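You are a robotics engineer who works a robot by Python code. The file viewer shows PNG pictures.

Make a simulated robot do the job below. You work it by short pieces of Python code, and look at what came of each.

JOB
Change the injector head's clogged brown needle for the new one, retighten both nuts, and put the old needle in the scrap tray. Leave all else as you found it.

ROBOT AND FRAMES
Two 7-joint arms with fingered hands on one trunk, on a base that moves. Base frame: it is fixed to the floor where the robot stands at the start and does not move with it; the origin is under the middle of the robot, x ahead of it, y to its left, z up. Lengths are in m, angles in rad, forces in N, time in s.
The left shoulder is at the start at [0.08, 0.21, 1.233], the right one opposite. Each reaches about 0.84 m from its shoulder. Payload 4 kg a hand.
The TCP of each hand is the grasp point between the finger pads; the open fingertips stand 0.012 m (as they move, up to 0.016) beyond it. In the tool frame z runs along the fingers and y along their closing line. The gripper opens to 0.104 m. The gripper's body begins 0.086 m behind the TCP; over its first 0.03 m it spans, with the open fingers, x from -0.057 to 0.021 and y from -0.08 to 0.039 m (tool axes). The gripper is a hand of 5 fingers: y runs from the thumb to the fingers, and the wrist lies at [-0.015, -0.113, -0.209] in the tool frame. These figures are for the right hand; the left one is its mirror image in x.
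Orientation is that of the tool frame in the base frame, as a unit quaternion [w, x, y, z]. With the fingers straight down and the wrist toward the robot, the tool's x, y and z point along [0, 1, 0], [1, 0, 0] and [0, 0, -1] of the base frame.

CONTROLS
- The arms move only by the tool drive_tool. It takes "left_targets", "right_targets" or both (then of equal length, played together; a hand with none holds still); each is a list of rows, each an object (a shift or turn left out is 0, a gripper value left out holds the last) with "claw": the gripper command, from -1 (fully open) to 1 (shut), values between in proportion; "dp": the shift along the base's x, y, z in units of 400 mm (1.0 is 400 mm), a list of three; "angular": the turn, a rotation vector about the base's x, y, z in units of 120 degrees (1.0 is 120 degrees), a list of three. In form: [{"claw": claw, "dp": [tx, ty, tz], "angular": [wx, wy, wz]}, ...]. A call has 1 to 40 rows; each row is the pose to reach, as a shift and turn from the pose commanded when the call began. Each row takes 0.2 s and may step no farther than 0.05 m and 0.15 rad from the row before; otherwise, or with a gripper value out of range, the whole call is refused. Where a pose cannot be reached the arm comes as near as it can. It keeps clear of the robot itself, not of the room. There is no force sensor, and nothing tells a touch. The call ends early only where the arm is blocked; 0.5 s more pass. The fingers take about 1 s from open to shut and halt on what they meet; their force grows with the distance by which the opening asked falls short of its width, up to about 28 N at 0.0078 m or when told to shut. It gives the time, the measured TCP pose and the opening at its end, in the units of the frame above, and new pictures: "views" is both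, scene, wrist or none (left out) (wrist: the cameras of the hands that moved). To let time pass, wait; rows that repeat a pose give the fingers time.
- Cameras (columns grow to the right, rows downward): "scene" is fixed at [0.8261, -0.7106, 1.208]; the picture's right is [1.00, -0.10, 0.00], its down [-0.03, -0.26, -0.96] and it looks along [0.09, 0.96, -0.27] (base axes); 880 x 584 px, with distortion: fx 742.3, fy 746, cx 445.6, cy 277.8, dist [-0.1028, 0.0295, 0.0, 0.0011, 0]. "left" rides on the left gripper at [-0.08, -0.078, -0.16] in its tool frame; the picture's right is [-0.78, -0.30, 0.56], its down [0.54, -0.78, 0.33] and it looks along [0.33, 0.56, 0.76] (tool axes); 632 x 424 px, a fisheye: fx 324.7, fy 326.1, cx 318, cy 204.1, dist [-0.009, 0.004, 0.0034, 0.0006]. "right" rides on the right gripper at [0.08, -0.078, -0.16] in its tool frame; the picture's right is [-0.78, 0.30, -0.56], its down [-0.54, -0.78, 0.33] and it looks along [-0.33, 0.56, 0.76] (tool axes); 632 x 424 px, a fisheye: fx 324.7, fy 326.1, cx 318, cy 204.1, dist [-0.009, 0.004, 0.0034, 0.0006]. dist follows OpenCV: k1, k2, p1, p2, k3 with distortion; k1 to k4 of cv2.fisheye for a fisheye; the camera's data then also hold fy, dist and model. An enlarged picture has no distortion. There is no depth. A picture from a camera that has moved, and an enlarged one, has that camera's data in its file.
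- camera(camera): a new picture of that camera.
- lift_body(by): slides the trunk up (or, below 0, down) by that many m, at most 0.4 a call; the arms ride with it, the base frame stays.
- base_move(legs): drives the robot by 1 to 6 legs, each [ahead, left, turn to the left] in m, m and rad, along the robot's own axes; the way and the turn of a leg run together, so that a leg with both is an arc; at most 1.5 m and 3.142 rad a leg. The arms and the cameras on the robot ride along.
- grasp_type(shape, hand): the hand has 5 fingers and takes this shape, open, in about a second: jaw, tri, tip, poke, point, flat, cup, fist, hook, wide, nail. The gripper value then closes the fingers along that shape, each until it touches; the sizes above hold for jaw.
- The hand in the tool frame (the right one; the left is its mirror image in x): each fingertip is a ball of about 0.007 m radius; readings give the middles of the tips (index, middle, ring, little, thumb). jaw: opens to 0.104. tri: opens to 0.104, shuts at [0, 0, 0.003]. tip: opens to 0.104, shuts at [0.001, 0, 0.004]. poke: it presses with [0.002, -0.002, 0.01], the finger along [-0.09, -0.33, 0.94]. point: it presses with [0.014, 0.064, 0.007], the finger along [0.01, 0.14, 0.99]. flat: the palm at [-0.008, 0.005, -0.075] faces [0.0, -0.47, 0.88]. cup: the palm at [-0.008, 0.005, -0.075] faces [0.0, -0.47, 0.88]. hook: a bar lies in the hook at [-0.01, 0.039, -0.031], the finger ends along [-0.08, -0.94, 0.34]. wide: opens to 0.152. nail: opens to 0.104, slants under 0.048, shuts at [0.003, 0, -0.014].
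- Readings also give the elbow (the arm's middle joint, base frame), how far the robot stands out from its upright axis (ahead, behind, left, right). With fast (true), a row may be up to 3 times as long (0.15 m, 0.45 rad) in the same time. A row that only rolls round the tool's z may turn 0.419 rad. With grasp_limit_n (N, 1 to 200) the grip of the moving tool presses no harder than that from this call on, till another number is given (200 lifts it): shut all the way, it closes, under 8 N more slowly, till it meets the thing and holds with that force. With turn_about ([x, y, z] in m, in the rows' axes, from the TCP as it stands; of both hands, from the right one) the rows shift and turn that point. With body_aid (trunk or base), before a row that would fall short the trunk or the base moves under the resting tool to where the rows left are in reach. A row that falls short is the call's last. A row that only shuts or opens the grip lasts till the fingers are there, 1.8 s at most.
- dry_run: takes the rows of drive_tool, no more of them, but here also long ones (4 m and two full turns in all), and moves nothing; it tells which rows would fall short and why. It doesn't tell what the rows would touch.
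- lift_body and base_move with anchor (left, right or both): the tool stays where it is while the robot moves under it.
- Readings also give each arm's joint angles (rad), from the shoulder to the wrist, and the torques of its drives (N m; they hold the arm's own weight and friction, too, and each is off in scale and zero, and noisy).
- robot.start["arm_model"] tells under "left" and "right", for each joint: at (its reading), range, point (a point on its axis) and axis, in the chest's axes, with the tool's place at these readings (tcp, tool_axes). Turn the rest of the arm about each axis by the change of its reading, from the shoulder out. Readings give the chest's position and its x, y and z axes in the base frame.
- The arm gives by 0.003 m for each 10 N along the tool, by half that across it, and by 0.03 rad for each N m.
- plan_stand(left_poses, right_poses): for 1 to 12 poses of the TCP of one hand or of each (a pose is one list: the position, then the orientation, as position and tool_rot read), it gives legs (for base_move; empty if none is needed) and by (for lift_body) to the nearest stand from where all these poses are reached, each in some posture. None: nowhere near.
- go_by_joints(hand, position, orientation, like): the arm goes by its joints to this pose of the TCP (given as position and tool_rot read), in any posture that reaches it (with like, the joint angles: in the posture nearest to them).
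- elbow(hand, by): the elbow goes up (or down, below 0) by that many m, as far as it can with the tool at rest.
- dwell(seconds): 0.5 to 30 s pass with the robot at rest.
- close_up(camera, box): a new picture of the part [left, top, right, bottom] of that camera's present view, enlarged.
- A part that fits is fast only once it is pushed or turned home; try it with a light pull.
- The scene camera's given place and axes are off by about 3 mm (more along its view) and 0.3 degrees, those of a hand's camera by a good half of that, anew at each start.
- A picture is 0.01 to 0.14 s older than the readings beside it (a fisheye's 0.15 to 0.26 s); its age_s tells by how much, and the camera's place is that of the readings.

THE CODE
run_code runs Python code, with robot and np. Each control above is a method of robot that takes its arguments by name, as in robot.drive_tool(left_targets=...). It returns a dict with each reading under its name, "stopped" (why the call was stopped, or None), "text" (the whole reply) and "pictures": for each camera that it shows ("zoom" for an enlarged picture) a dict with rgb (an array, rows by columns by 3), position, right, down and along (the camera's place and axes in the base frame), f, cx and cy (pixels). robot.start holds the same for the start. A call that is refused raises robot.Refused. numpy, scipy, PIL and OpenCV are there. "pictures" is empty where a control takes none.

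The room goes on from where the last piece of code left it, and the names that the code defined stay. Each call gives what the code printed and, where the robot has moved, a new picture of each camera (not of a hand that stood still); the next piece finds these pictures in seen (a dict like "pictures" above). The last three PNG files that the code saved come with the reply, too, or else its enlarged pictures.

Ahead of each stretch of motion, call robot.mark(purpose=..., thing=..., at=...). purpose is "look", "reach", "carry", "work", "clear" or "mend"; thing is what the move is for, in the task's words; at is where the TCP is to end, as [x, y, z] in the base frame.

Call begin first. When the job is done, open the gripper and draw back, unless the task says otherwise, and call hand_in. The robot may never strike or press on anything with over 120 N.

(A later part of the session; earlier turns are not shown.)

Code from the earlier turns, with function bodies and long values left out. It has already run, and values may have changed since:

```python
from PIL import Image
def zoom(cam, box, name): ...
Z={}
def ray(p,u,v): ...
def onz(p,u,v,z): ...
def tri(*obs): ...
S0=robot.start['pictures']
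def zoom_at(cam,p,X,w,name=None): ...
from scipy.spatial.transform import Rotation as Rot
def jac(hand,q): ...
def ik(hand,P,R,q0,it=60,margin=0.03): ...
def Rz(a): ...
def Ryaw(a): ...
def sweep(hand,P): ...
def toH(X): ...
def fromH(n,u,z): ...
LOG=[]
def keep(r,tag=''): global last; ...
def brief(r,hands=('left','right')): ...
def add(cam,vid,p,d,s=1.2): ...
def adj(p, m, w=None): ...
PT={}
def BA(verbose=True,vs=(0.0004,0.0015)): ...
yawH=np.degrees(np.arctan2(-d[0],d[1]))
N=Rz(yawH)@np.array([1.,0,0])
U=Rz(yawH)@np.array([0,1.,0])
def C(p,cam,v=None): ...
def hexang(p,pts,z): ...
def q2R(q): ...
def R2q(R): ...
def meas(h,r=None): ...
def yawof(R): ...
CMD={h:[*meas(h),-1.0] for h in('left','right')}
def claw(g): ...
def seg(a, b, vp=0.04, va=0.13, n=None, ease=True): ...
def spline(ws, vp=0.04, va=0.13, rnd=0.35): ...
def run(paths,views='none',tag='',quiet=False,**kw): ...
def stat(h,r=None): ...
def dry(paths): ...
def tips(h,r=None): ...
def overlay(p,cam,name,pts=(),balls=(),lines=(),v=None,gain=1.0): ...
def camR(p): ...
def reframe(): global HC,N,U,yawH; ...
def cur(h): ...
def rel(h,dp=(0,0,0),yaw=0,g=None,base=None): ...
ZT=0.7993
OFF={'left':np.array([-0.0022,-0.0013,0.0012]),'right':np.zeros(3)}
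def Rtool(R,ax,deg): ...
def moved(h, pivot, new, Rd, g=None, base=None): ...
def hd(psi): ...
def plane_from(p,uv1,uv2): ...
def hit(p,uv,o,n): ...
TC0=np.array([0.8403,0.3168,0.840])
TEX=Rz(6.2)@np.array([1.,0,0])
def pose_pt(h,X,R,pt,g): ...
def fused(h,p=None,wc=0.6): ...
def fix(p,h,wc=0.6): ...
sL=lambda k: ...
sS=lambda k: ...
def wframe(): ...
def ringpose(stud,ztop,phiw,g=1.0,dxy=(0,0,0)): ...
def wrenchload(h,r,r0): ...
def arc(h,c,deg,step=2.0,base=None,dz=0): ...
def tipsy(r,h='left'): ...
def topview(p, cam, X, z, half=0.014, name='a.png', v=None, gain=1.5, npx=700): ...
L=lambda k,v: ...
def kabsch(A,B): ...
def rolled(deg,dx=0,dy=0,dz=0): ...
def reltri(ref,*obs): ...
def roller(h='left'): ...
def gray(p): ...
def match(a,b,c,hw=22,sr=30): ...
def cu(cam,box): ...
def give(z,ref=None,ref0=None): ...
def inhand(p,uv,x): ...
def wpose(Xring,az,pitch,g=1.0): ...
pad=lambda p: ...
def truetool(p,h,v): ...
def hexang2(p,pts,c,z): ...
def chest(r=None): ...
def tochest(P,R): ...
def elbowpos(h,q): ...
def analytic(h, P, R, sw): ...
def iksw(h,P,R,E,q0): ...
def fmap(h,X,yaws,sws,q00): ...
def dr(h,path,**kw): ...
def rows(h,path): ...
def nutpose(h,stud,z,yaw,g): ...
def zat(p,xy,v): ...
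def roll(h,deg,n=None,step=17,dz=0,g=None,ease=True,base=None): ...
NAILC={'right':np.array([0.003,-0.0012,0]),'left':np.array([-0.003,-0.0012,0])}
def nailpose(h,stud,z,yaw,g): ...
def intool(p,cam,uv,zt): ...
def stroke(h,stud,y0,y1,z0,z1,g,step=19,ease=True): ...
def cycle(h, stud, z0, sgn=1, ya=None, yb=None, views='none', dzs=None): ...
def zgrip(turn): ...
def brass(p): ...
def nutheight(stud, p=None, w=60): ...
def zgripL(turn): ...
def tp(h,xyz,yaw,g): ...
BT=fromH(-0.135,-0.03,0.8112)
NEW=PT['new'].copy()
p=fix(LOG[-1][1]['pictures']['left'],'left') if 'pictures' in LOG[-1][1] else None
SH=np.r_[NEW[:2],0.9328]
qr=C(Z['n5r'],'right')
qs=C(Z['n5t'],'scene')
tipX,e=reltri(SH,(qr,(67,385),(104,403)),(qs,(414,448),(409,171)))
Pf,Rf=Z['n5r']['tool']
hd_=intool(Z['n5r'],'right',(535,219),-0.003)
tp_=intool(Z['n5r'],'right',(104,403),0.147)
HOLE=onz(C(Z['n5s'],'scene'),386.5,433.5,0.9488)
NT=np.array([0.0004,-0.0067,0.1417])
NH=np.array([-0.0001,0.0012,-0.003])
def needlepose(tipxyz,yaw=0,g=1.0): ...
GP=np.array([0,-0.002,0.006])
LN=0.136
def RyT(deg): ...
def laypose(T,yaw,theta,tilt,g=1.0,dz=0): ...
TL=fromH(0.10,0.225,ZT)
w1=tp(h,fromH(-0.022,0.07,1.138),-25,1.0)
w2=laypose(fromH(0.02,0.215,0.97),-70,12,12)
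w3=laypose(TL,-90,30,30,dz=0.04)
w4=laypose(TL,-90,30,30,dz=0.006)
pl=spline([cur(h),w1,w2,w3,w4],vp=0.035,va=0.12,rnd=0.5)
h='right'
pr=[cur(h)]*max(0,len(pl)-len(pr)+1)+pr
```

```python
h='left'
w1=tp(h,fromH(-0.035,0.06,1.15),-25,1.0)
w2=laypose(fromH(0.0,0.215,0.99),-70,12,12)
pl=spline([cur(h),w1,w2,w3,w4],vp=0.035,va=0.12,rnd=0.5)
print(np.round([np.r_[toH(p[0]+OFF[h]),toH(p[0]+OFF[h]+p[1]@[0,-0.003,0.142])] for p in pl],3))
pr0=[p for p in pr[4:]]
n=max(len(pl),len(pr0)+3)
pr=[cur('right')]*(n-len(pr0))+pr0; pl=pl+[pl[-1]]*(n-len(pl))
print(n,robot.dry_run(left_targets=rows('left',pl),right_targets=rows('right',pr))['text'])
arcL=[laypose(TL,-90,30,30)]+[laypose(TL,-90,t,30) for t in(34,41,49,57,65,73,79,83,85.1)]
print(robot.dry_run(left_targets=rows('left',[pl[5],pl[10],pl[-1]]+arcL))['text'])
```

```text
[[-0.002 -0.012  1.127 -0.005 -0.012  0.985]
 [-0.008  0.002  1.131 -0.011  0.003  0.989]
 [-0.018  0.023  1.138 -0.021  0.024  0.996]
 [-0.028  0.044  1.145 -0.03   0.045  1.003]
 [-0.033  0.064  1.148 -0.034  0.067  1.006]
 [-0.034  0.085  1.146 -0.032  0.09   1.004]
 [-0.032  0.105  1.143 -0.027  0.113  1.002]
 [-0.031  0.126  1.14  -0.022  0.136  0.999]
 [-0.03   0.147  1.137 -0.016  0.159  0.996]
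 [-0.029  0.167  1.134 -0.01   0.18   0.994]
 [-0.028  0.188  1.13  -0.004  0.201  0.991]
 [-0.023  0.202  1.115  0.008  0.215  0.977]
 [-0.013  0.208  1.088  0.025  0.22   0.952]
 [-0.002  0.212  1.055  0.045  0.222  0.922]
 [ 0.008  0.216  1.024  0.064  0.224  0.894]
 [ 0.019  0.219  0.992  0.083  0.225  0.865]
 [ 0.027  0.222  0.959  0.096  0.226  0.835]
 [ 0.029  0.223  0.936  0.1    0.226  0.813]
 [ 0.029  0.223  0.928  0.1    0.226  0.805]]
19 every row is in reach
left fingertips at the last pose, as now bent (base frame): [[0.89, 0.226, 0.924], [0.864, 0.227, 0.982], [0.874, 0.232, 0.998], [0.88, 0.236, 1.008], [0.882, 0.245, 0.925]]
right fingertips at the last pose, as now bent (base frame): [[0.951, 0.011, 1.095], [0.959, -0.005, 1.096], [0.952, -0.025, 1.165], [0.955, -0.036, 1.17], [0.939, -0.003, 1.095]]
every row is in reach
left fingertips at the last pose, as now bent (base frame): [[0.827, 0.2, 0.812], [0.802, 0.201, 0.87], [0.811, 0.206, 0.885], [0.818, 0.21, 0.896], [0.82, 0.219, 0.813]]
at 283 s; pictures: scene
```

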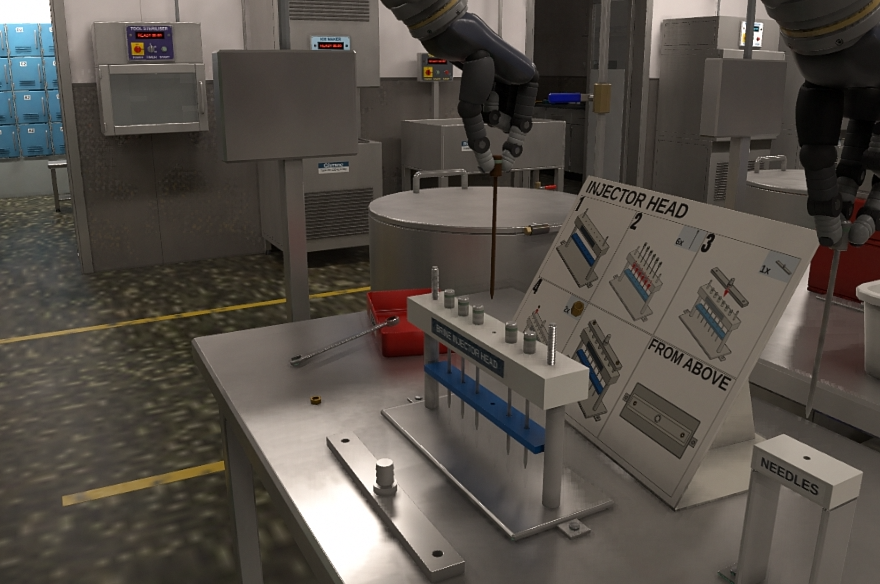

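```python
robot.mark(purpose='carry',thing='new needle to the injector head (right hand); old needle aside until the nuts are tight (left hand)',at=[float(HOLE[0]),float(HOLE[1]),0.966])
r=run({'left':pl,'right':pr},views='both')
print(tipsy(r,'left'),tipsy(r,'right'),r['right_joint angles'],toH(r['left_elbow']),toH(r['right_elbow']))
Z['n6l']=fix(zoom('left',[290,215,410,335],'a.png'),'left')
Z['n6r']=fix(zoom('right',[195,260,265,330],'b.png'),'right')
Z['n6s']=zoom_at('scene',S0['scene'],fromH(0,-0.016,0.97),100,'c.png')
```

```text
t288.3 left H [0.0278 0.2247 0.9281] yawH -90.3 err mm [-4.2  0.1  1.1] deg [-0.23 -0.04 -0.3 ] gap 0.0057
t288.3 right H [-0.0032 -0.0154  1.0996] yawH 0.0 err mm [-3.9 -1.4  1.1] deg [-0.1   0.01  0.03] gap 0.0037
[[-1.4, 7.5, 4.0], [7.9, -3.0, -58.5], [-0.4, -13.1, 2.4]] [[9.7, 5.0, 4.0], [-8.7, 7.9, 2.8], [0.1, -11.1, 2.0]] [0.319, 1.482, -1.628, 1.669, 0.78, -1.384, 1.417] [-0.3402  0.4385  1.181 ] [-0.1847 -0.3243  1.316 ]
at 288 s; pictures: scene, right, left, a.png, b.png, c.png
```

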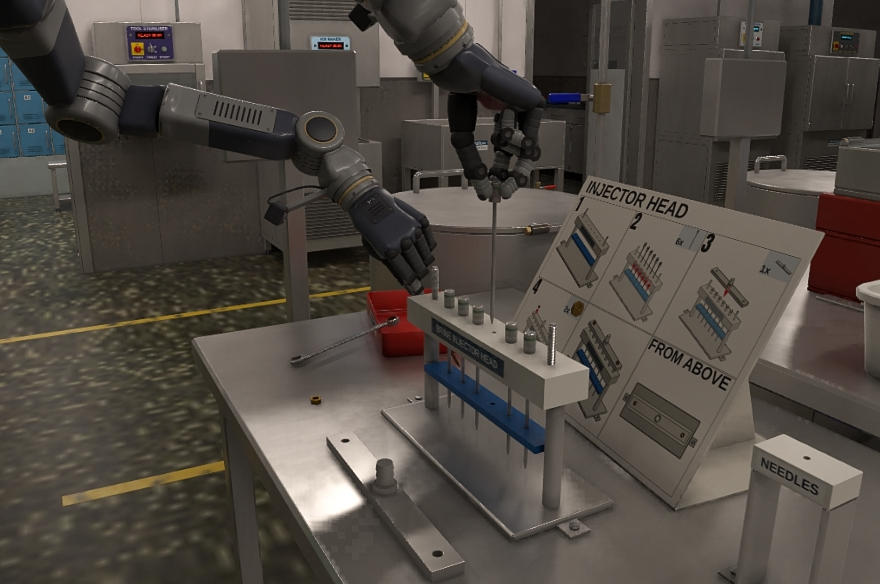

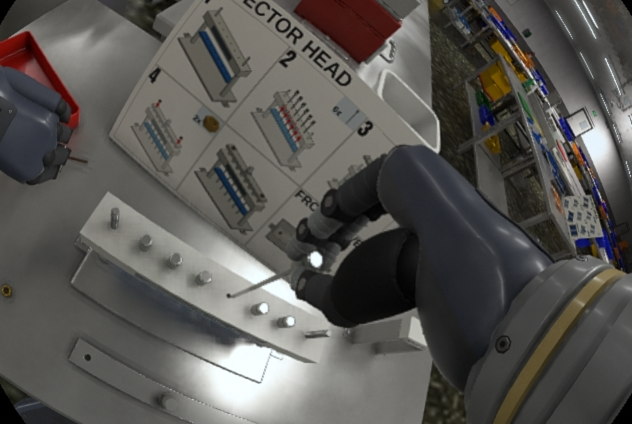

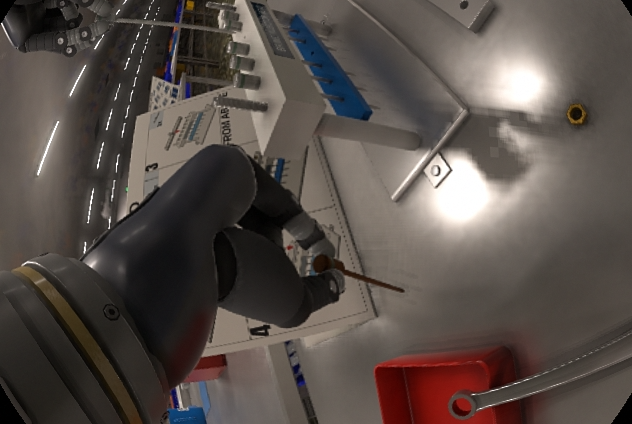

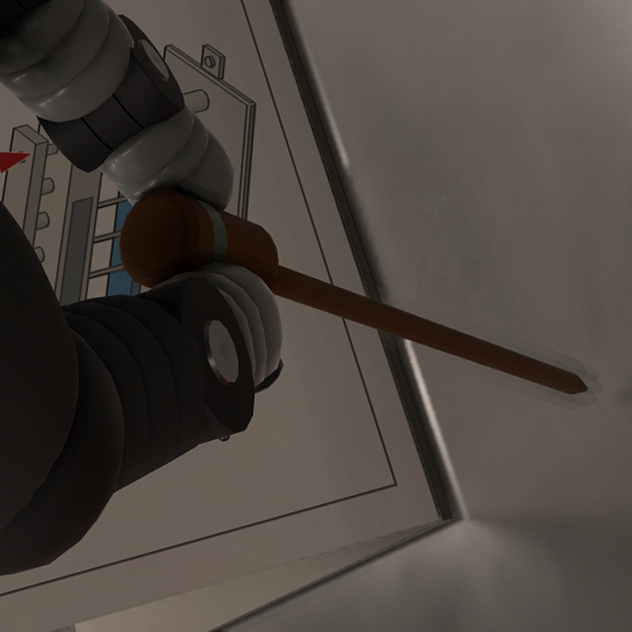

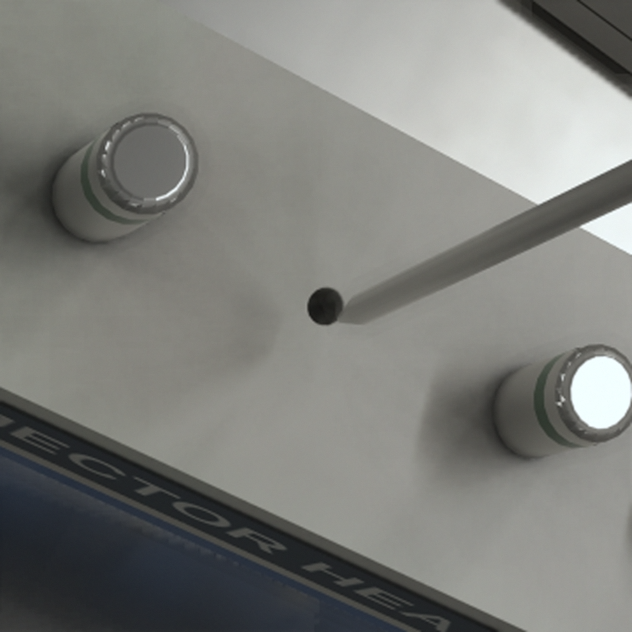

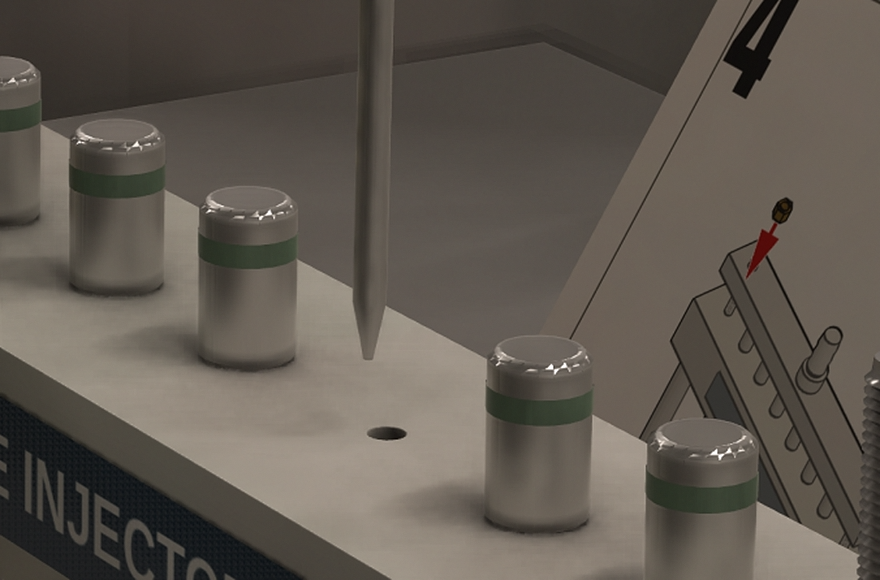

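```python
qr=C(Z['n6r'],'right'); qs=C(Z['n6s'],'scene')
tipX,e=reltri(HOLE,(qr,(325,306),(340,318)),(qs,(386.5,433.5),(368,358)))
print('tip rel hole (n,u,z) mm',np.round((toH(tipX)-toH(HOLE))*1000,1),e)
# lean: planes through the shaft in both pictures
Z['n6s2']=zoom('scene',[380,180,600,325],'a.png')
def lean(obs):
    ns=[]
    for q,a,b in obs:
        n_=np.cross(ray(q,*a)[1],ray(q,*b)[1]); ns.append(n_/np.linalg.norm(n_))
    d=np.cross(ns[0],ns[1]); d/=d[2]; return np.round(np.degrees([d@N,d@U]),2)
print('lean of the top (n,u) deg',lean([(qs,(368,358),(376,0)),(qr,(340,318),(632,180))]))
Pf,Rf=Z['n6r']['tool']; print('tip tool',np.round(Rf.T@(tipX-Pf)*1000,1),'head H',toH(Pf+Rf@NH),'cmd head',toH(CMD['right'][0]+OFF['right']+CMD['right'][1]@NH))
```

```text
tip rel hole (n,u,z) mm [-3.   0.1  9.7] [0.32, 0.32]
lean of the top (n,u) deg [0.91 0.59]
tip tool [  0.6  -8.7 140.3] head H [-0.0009 -0.0158  1.1022] cmd head [ 0.     -0.0158  1.1017]
at 288 s; pictures: a.png
```

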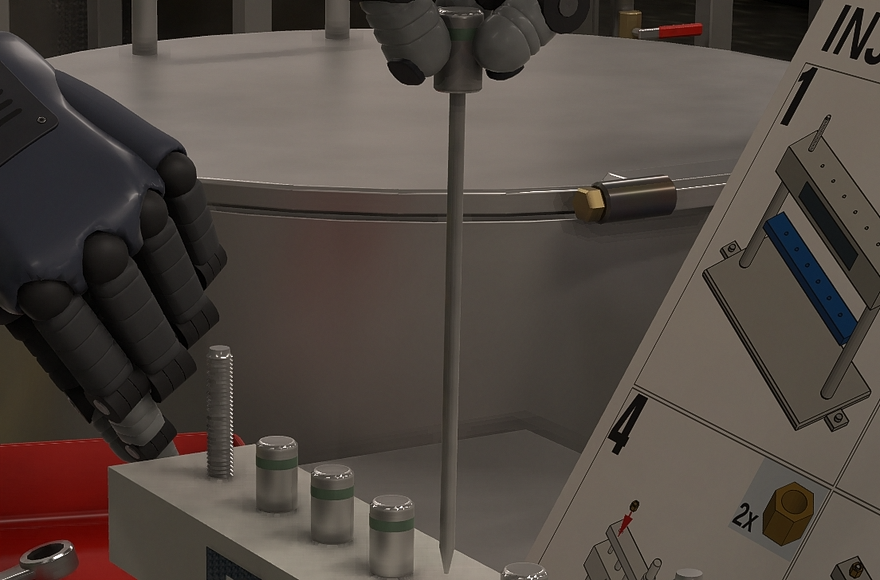

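```python
NT=np.array([0.0004,-0.0089,0.1408]); DX=0.0008*N
pr=seg(cur('right'),needlepose(HOLE+DX+[0,0,0.002]),n=5)
r=run({'left':arcL,'right':pr},views='both')
print(tipsy(r,'left'),tipsy(r,'right'),r['left_joint torques'])
Z['n7l']=fix(zoom('left',[200,170,400,370],'a.png'),'left')
Z['n7r']=fix(zoom('right',[195,260,265,330],'b.png'),'right')
Z['n7s']=zoom_at('scene',S0['scene'],fromH(0,-0.016,0.97),100,'c.png')
```

```text
t290.8 left H [-0.039   0.2235  0.8147] yawH -90.1 err mm [-3.1 -0.7 -0.2] deg [-0.12 -0.17 -0.15] gap 0.0057
t290.8 right H [-0.0002 -0.0152  1.0927] yawH 0.1 err mm [-2.  -0.5  1. ] deg [-0.06 -0.25  0.06] gap 0.0039
[[-2.1, 8.2, 4.5], [7.9, -3.0, -58.5], [-0.4, -13.1, 2.4]] [[9.4, 4.4, 4.1], [-8.7, 7.9, 2.8], [0.6, -11.6, 2.4]] [-0.23, 7.17, 2.5, 3.93, 0.81, 0.05, -0.04]
at 291 s; pictures: scene, right, left, a.png, b.png, c.png
```

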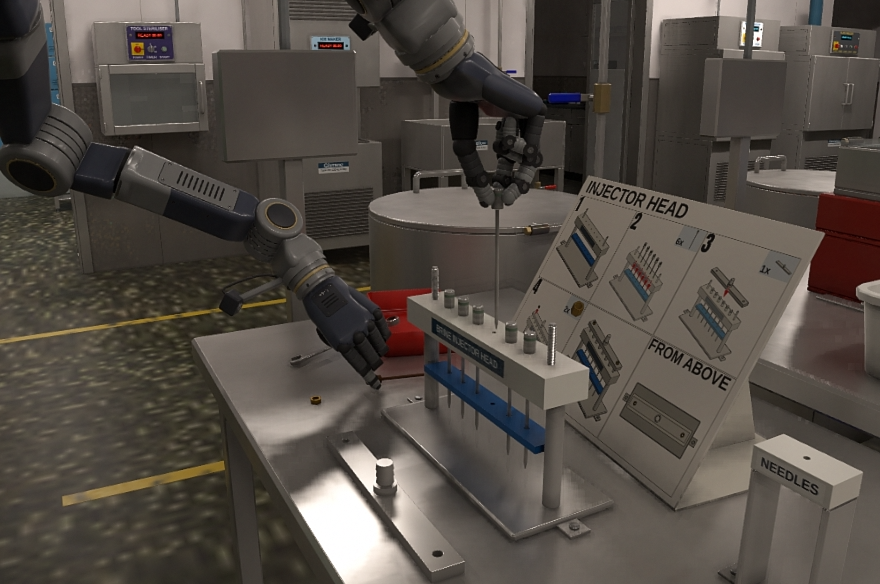

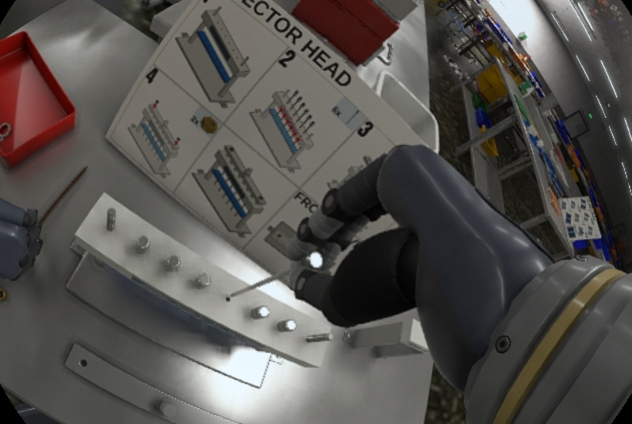

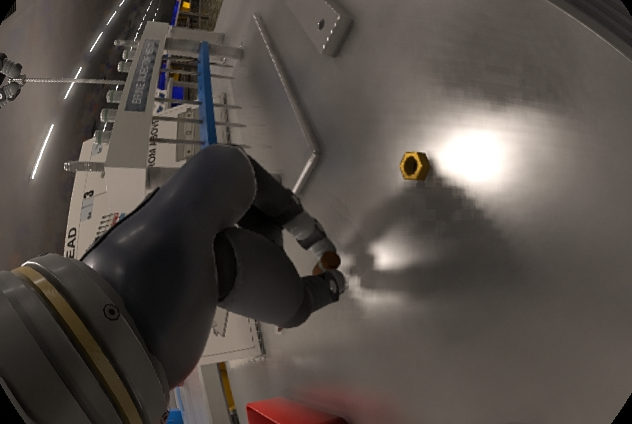

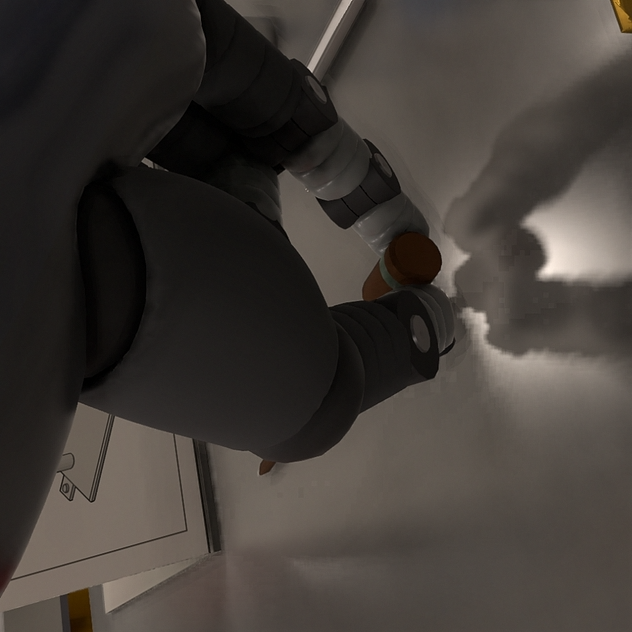

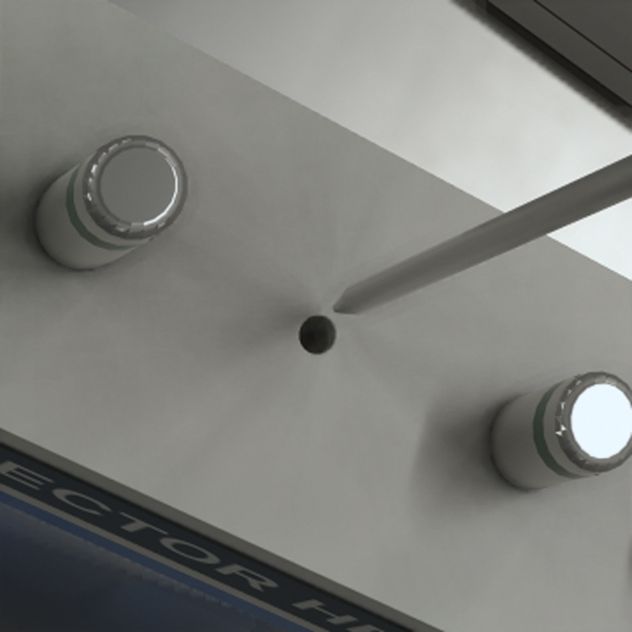

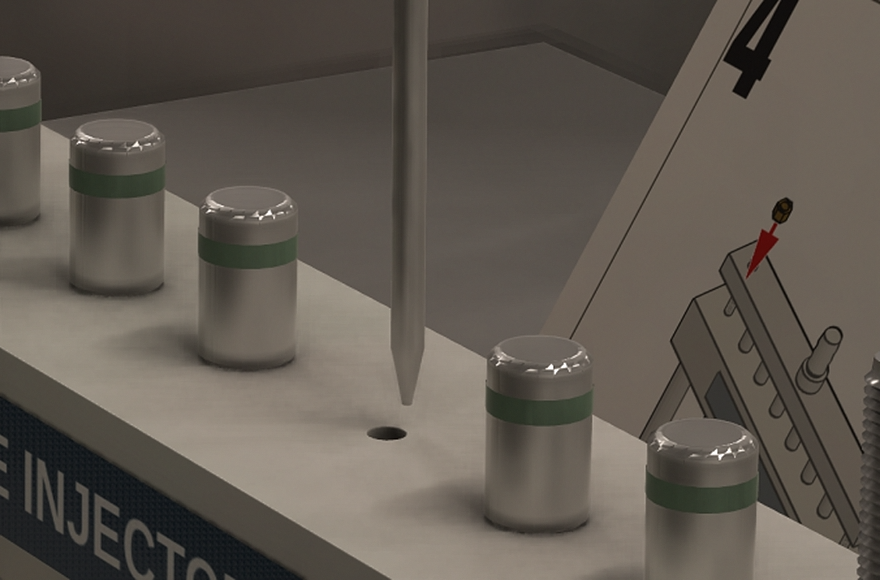

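```python
qr=C(Z['n7r'],'right'); qs=C(Z['n7s'],'scene')
tipX,e=reltri(HOLE,(qr,(317.5,334.5),(336,309)),(qs,(386.5,433.5),(407,403)))
print('tip rel hole (n,u,z) mm',np.round((toH(tipX)-toH(HOLE))*1000,1),e)
print('lean of the top (n,u) deg',lean([(qs,(407,403),(410.5,0)),(qr,(336,309),(632,176))]))
Pf,Rf=Z['n7r']['tool']; print('tip tool',np.round(Rf.T@(tipX-Pf)*1000,1),'head H',toH(Pf+Rf@NH))
p=zoom('scene',[345,350,445,416],'a.png')
p=zoom('right',[0,150,110,260],'b.png')
```

```text
tip rel hole (n,u,z) mm [2.8 0.1 3.3] [0.04, 0.04]
lean of the top (n,u) deg [-0.38  0.1 ]
tip tool [  0.6  -6.8 140. ] head H [ 0.0006 -0.0157  1.0953]
at 291 s; pictures: a.png, b.png
```

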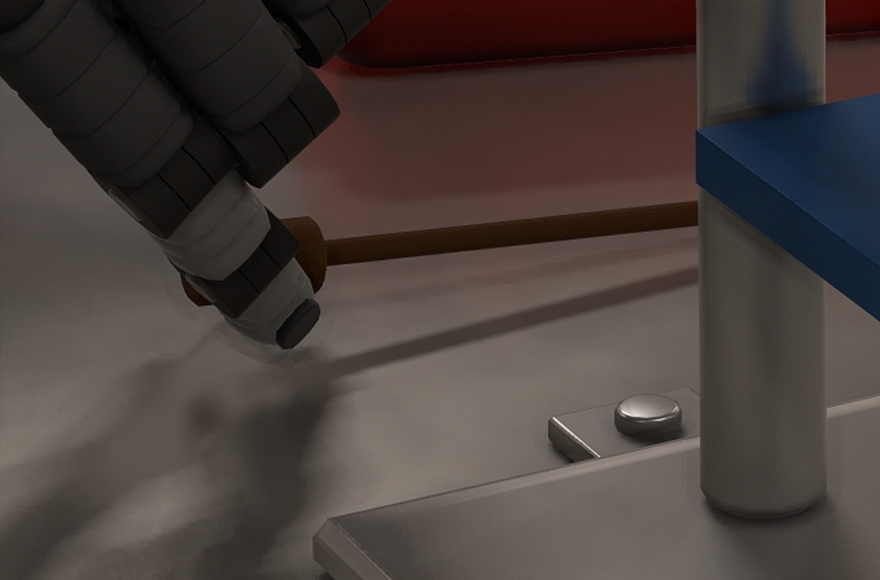

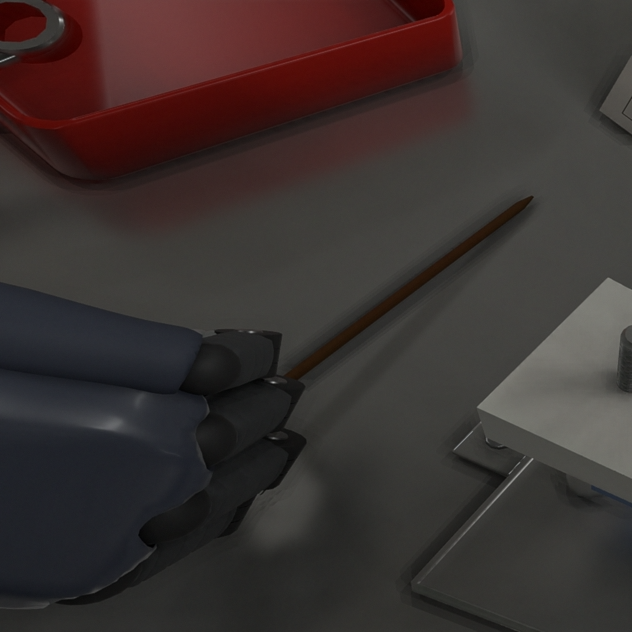

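```python
a=rel('right',-0.0023*N+[0,0,-0.0021])
l1=rel('left',(0,0,-0.0022)); g=claw(0.018)
r=run({'left':[l1,l1,(l1[0],l1[1],claw(0.008)),(l1[0],l1[1],claw(0.013)),(l1[0],l1[1],g)],'right':[a]*5},views='both')
print(tipsy(r,'left'),tipsy(r,'right'),r['left_joint torques'])
p=zoom('scene',[345,350,445,416],'a.png')
Z['n8r']=fix(zoom('right',[195,260,265,330],'b.png'),'right')
Z['n8s']=zoom_at('scene',S0['scene'],fromH(0,-0.016,0.97),100,'c.png')
```

```text
t292.9 left H [-0.0383  0.224   0.8139] yawH -90.2 err mm [-2.7 -0.   1.2] deg [-0.28  0.06 -0.19] gap 0.0164
t292.9 right H [-0.0021 -0.0145  1.0913] yawH 0.2 err mm [-1.9  0.3  1.7] deg [ 0.   -0.16  0.22] gap 0.0028
[[-0.3, 16.8, 4.4], [9.5, -4.7, -49.0], [0.5, -17.2, 2.4]] [[9.4, 4.4, 4.1], [-9.0, 6.7, 3.8], [-0.1, -9.8, 2.7]] [-0.57, 7.51, 2.65, 3.93, 0.81, 0.18, -0.03]
at 293 s; pictures: scene, left, a.png, b.png, c.png
```

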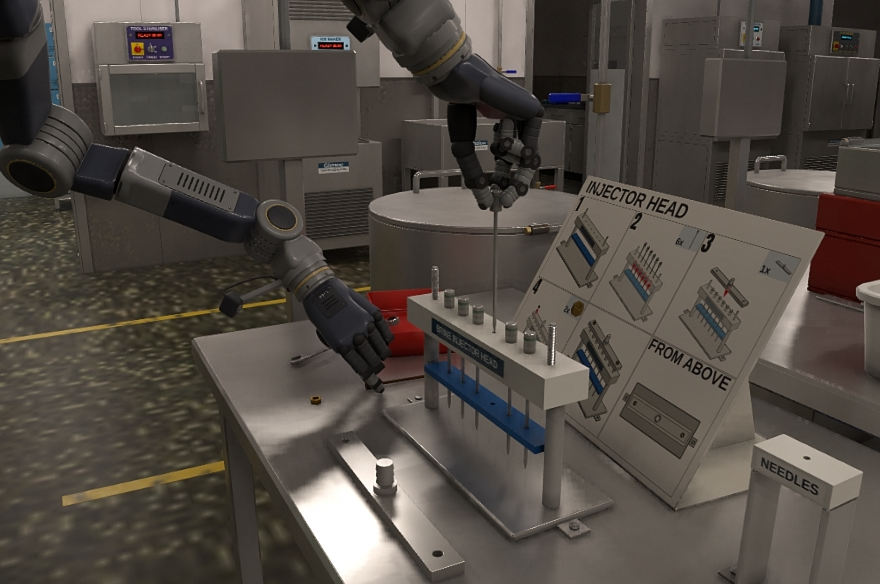

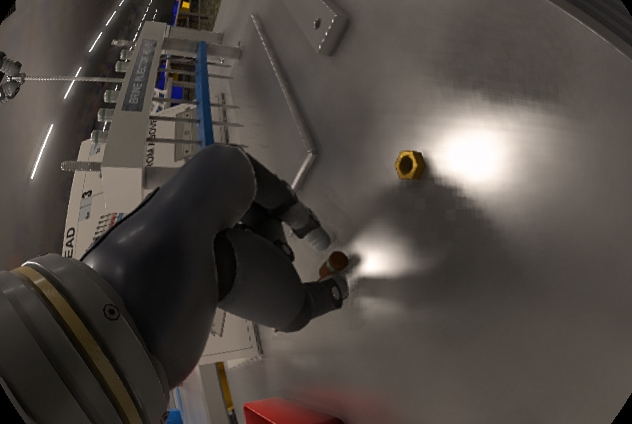

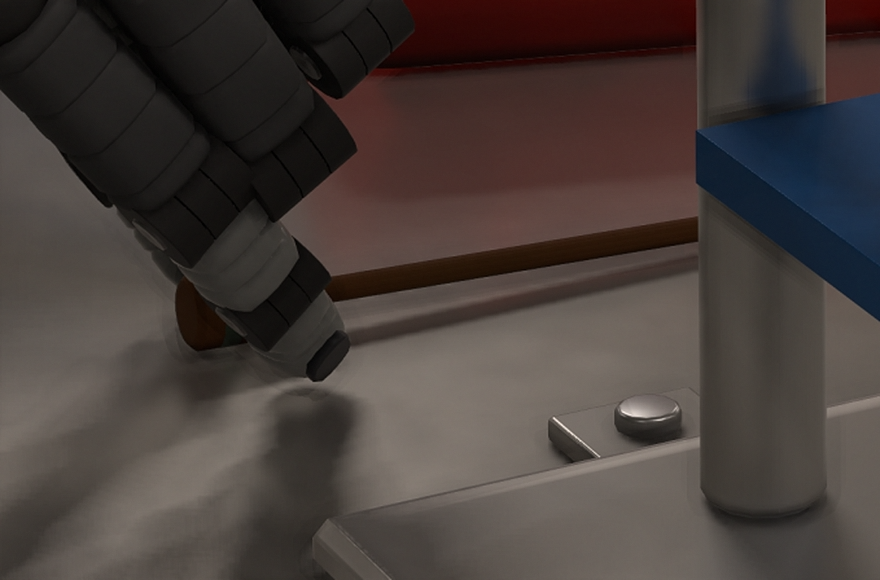

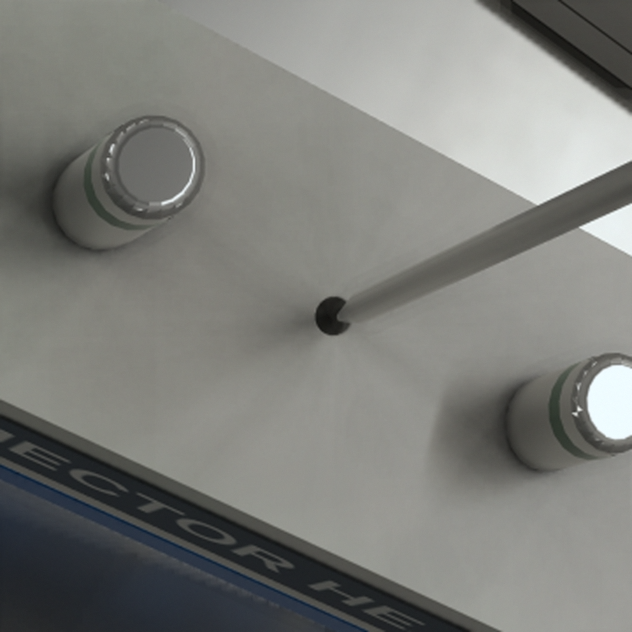

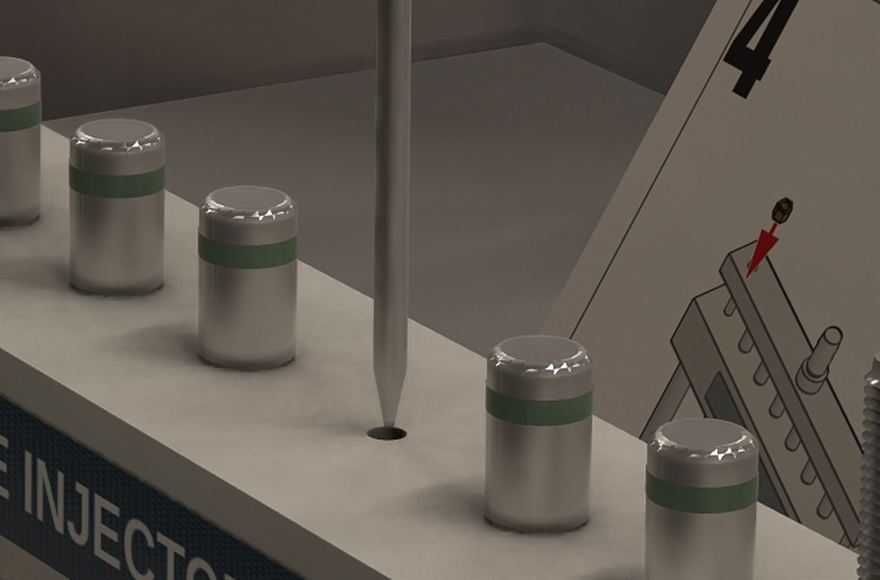

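```python
def hexfit(p,cam,uvs,z):
    X=np.array([onz(C(p,cam),u,v,z) for u,v in uvs]); c=X.mean(0); d=X-c
    ang=np.arctan2(d@U,d@N); a=np.degrees(np.angle(np.exp(6j*ang).mean()))/6
    return c,a,np.linalg.norm(d,axis=1).mean()
cL,aL_,rL=hexfit(Z['m2l'],'left',[(460,291),(503,332),(497,400),(438,433),(391,393),(400,322)],ZT+0.0068)
cR,aR_,rR=hexfit(Z['m2r'],'right',[(319,228),(375,263),(383,330),(336,372),(278,339),(273,265)],ZT+0.0068)
print(toH(cL),aL_,rL,toH(cR),aR_,rR,NAILC)
p=fix(cu('left',[385,140,435,190]),'left'); Z['m3l']=p; Image.fromarray(p['rgb']).save('a.png')
```

```text
[-0.119   0.2205  0.8061] 17.816700750072734 0.007274830859581253 [-0.1147 -0.2343  0.8061] -19.690604423671825 0.00735338785274137 {'right': array([ 0.0035, -0.0012,  0.    ]), 'left': array([-0.003 , -0.0012,  0.    ])}
at 293 s; pictures: a.png
```

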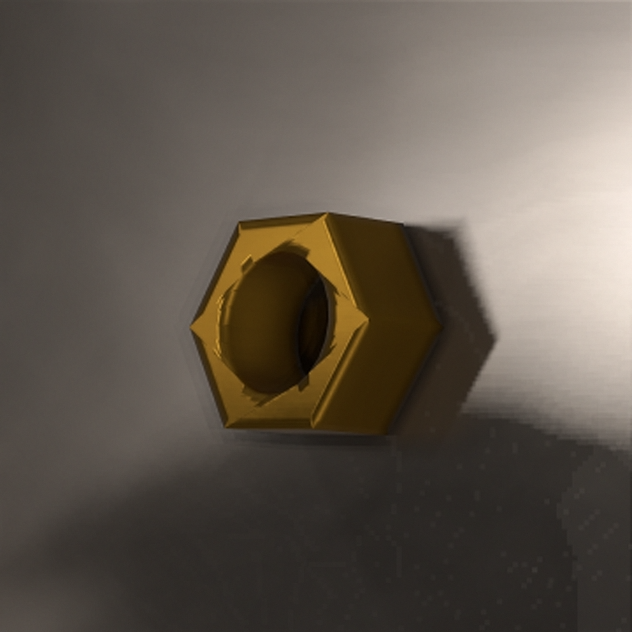

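```python
robot.mark(purpose='work',thing='new needle (feed into the head)',at=[float(HOLE[0]),float(HOLE[1]),0.966])
zs=[0.0015,0.004,0.007,0.011,0.017,0.025,0.034,0.043,0.052,0.060,0.066,0.070]
pr=[rel('right',0.0006*N*min(1,z/0.04)+[0,0,-z]) for z in zs]
g=CMD['left'][2]
pl=spline([cur('left'),rel('left',(0,0,0.028)),nailpose('left',cL,0.84,-12,g)],vp=0.025,va=0.135,rnd=0.35)
print(len(pl),dr('left',pl)); print(np.round([toH(p[0]+OFF['left']) for p in pl],3))
r=run({'left':pl,'right':pr},views='both')
print(tipsy(r,'right'),r['right_joint torques'])
Z['n9s']=zoom_at('scene',S0['scene'],fromH(0,-0.016,0.89),100,'c.png')
Z['n9r']=fix(zoom('right',[215,215,335,335],'b.png'),'right')
p=zoom('scene',[345,350,445,416],'a.png')
```

```text
14 every row is in reach
[[-0.039  0.223  0.821]
 [-0.04   0.223  0.837]
 [-0.045  0.223  0.842]
 [-0.052  0.223  0.842]
 [-0.059  0.223  0.841]
 [-0.066  0.223  0.841]
 [-0.074  0.223  0.841]
 [-0.081  0.223  0.841]
 [-0.088  0.223  0.841]
 [-0.095  0.223  0.841]
 [-0.102  0.223  0.84 ]
 [-0.109  0.223  0.84 ]
 [-0.115  0.223  0.84 ]
 [-0.117  0.223  0.84 ]]
t296.9 left H [-0.1164  0.2242  0.8388] yawH -12.0 err mm [-2.1  0.2  0.1] deg [ 0.07  0.09 -0.01] gap 0.0165
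t296.9 right H [-0.0009 -0.0157  1.0198] yawH 0.1 err mm [-0.9 -0.5  0.2] deg [ 0.   -0.16  0.13] gap 0.0039
[[9.4, 4.4, 4.1], [-8.9, 8.4, 2.2], [0.9, -9.9, 1.6]] [1.12, 14.28, 6.29, -0.11, -0.66, -0.09, -0.16]
at 297 s; pictures: scene, right, left, c.png, b.png, a.png
```

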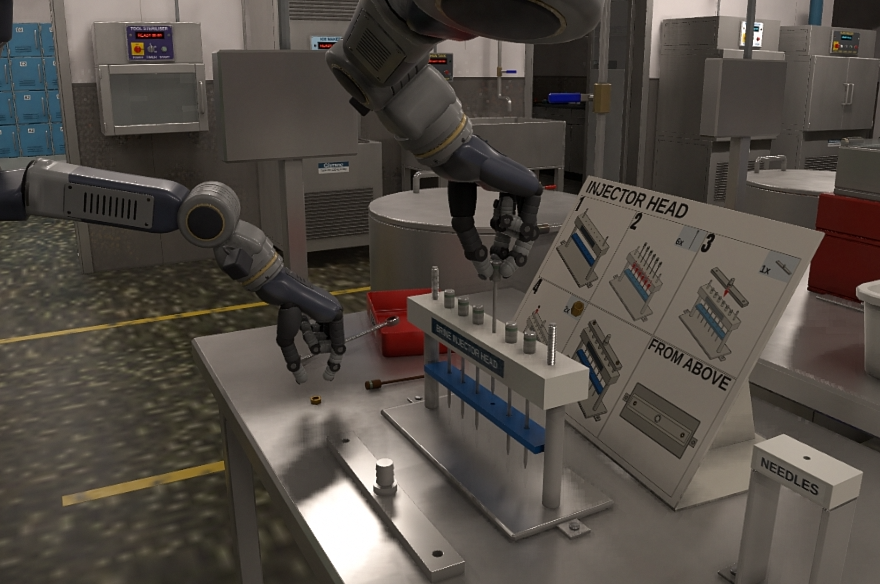

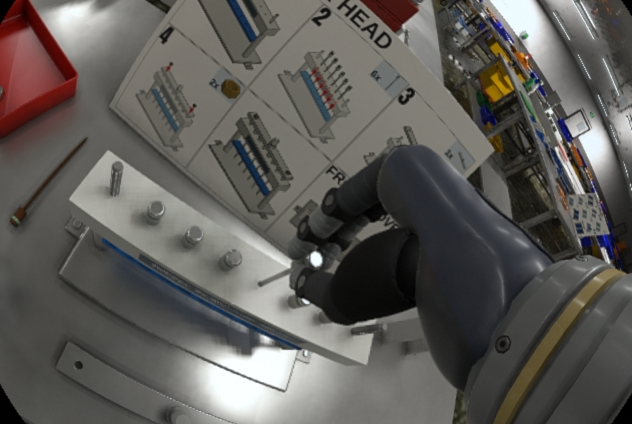

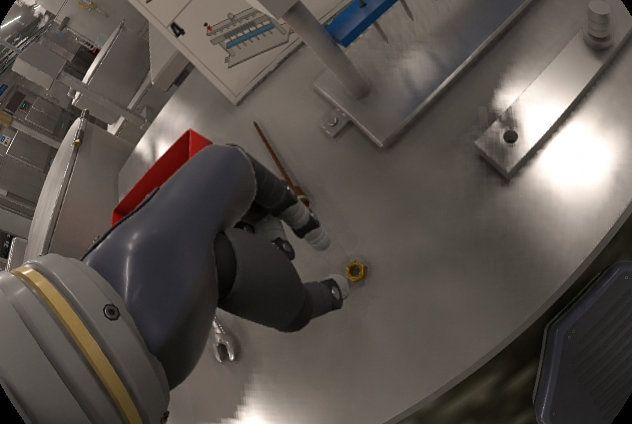

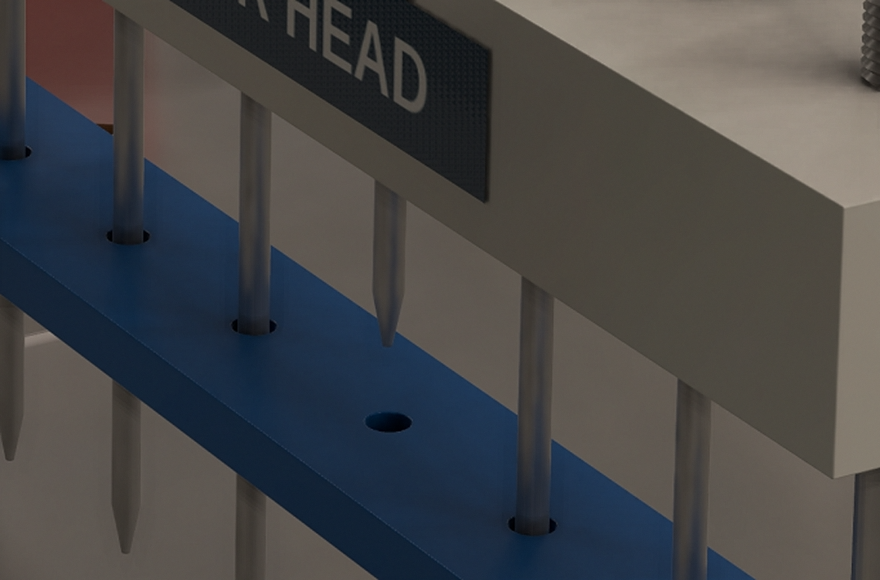

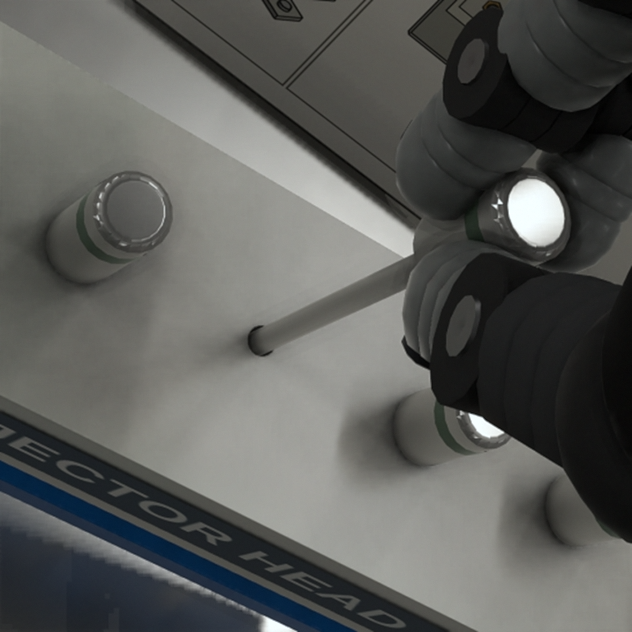

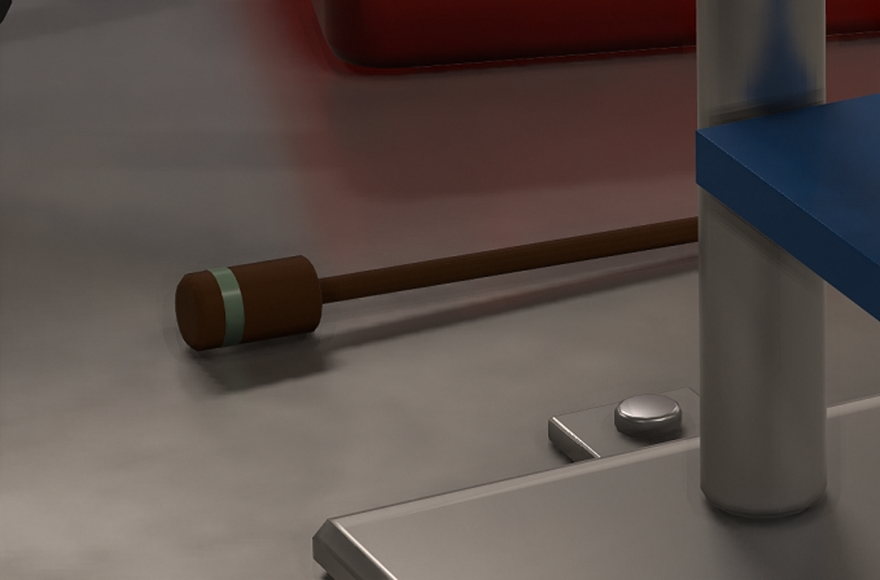

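```python
zs=[0.004,0.008,0.012,0.017,0.025,0.034,0.043,0.049,0.053,0.0555,0.0562]
r=run({'right':[rel('right',[0,0,-z]) for z in zs]},views='wrist')
print(tipsy(r,'right'),r['right_joint torques'])
Z['n10s']=zoom_at('scene',S0['scene'],fromH(0,-0.016,0.97),100,'a.png')
p=zoom_at('scene',S0['scene'],fromH(0,-0.016,0.86),140,'b.png')
```

```text
t299.2 right H [-0.001  -0.0158  0.9648] yawH 0.1 err mm [-0.9 -0.7  1.4] deg [ 0.   -0.16  0.13] gap 0.0039
[[9.4, 4.4, 4.1], [-9.1, 6.7, 3.7], [0.9, -9.9, 1.6]] [1.05, 12.84, 5.33, 0.17, -0.42, 0.1, -0.1]
at 299 s; pictures: scene, right, a.png, b.png
```

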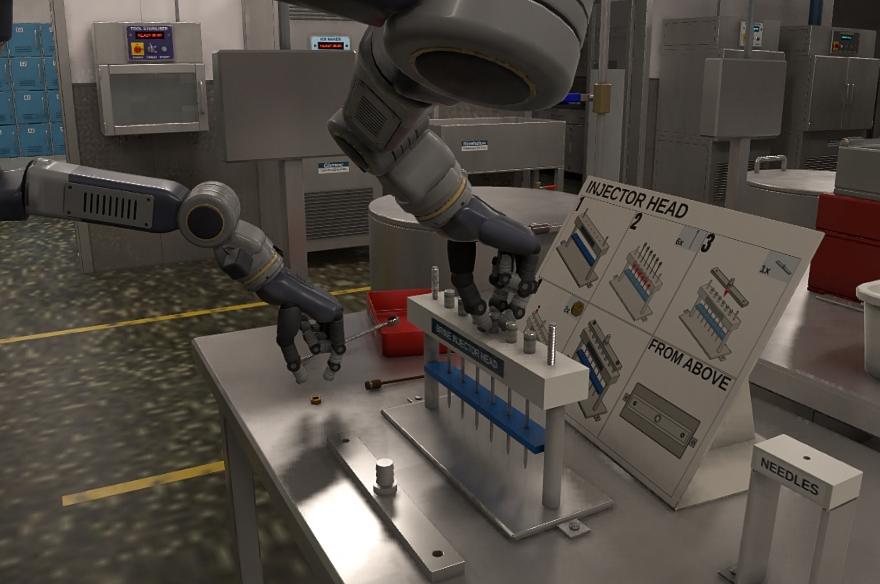

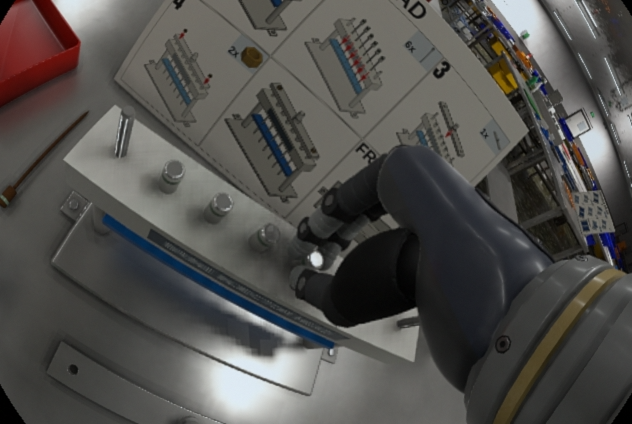

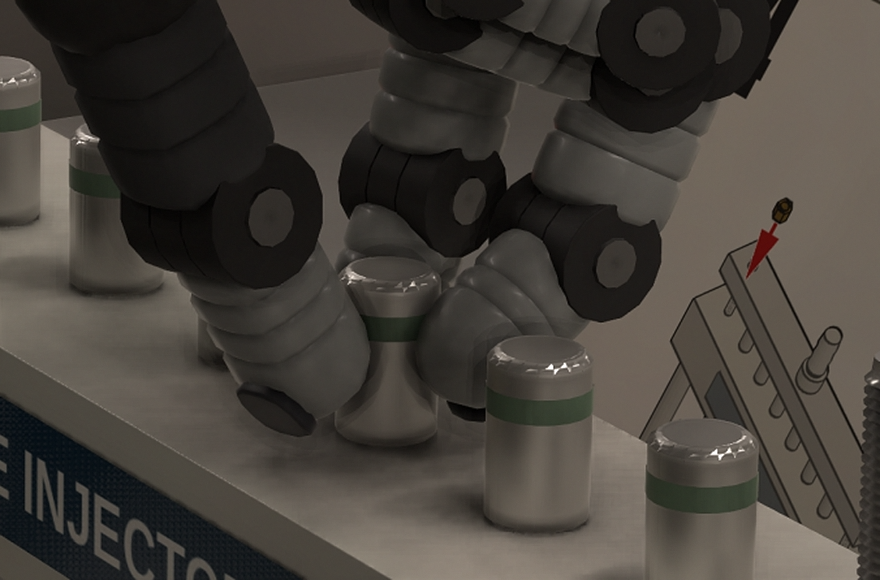

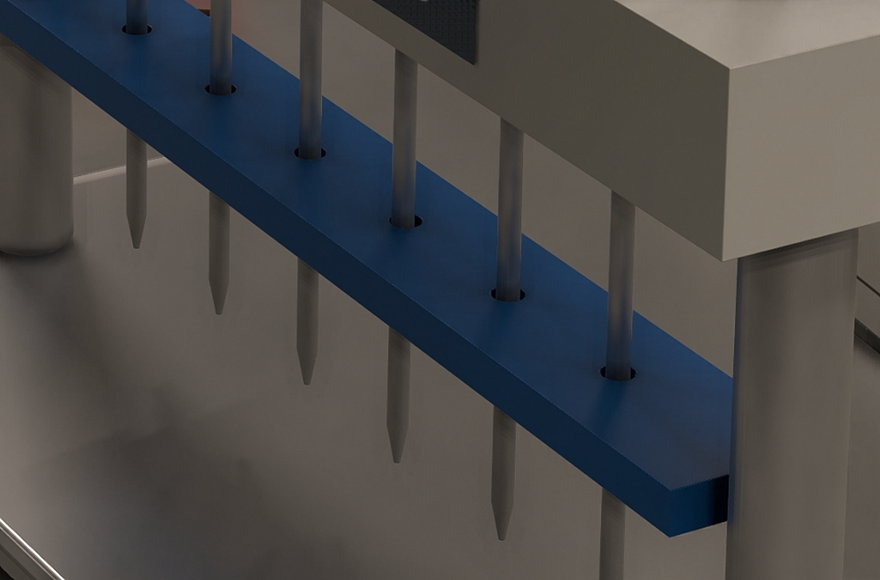

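```python
h='right'; P,R,_=CMD[h]; g=claw(0.03)
robot.mark(purpose='clear',thing='new needle',at=[float(HOLE[0]),float(HOLE[1]),1.0])
r=run({h:[(P,R,g)]},quiet=True)
robot.mark(purpose='reach',thing='clamp bar',at=[float(x) for x in BT])
g2=claw(0.048)
w4=tp(h,fromH(-0.135,-0.03,0.83),0,g2); w5=tp(h,fromH(-0.135,-0.03,0.8122),0,g2)
pth=spline([cur(h),rel(h,(0,0,0.045),g=g),tp(h,fromH(-0.12,-0.027,1.0),0,g2),tp(h,fromH(-0.135,-0.03,0.92),0,g2),w4],vp=0.038,rnd=0.45)+seg(w4,w5,n=3)
print(len(pth),dr(h,pth)); print(np.round([toH(p[0]+OFF[h]) for p in pth],3))
r=run({h:pth},views='wrist'); print(toH(r['right_elbow']),r['right_joint torques'])
Z['b6w']=fix(r['pictures']['right'],'right')
Z['b6L']=fix(zoom_at('right',C(Z['b2w'],'right'),PT['sL'],70,'c.png'),'right')
p=zoom_at('scene',S0['scene'],fromH(0,-0.016,0.97),100,'a.png')
Z['b6']=fix(zoom('right',[255,205,355,305],'b.png'),'right')
```

```text
14 every row is in reach
[[-0.002 -0.016  0.973]
 [-0.007 -0.016  0.995]
 [-0.032 -0.019  1.006]
 [-0.069 -0.022  1.004]
 [-0.103 -0.025  0.999]
 [-0.123 -0.028  0.977]
 [-0.131 -0.029  0.942]
 [-0.134 -0.03   0.905]
 [-0.135 -0.03   0.868]
 [-0.135 -0.03   0.84 ]
 [-0.135 -0.03   0.83 ]
 [-0.135 -0.03   0.825]
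 [-0.135 -0.03   0.817]
 [-0.135 -0.03   0.812]]
t304.0 right H [-0.1359 -0.0293  0.8121] yawH 0.3 err mm [-2.9 -0.6  0.1] deg [-0.06 -0.1   0.29] gap 0.0461
[-0.2416 -0.3068  1.1634] [1.73, 10.87, 4.26, 1.38, -0.53, -0.36, -0.15]
at 304 s; pictures: scene, right, c.png, a.png, b.png
```

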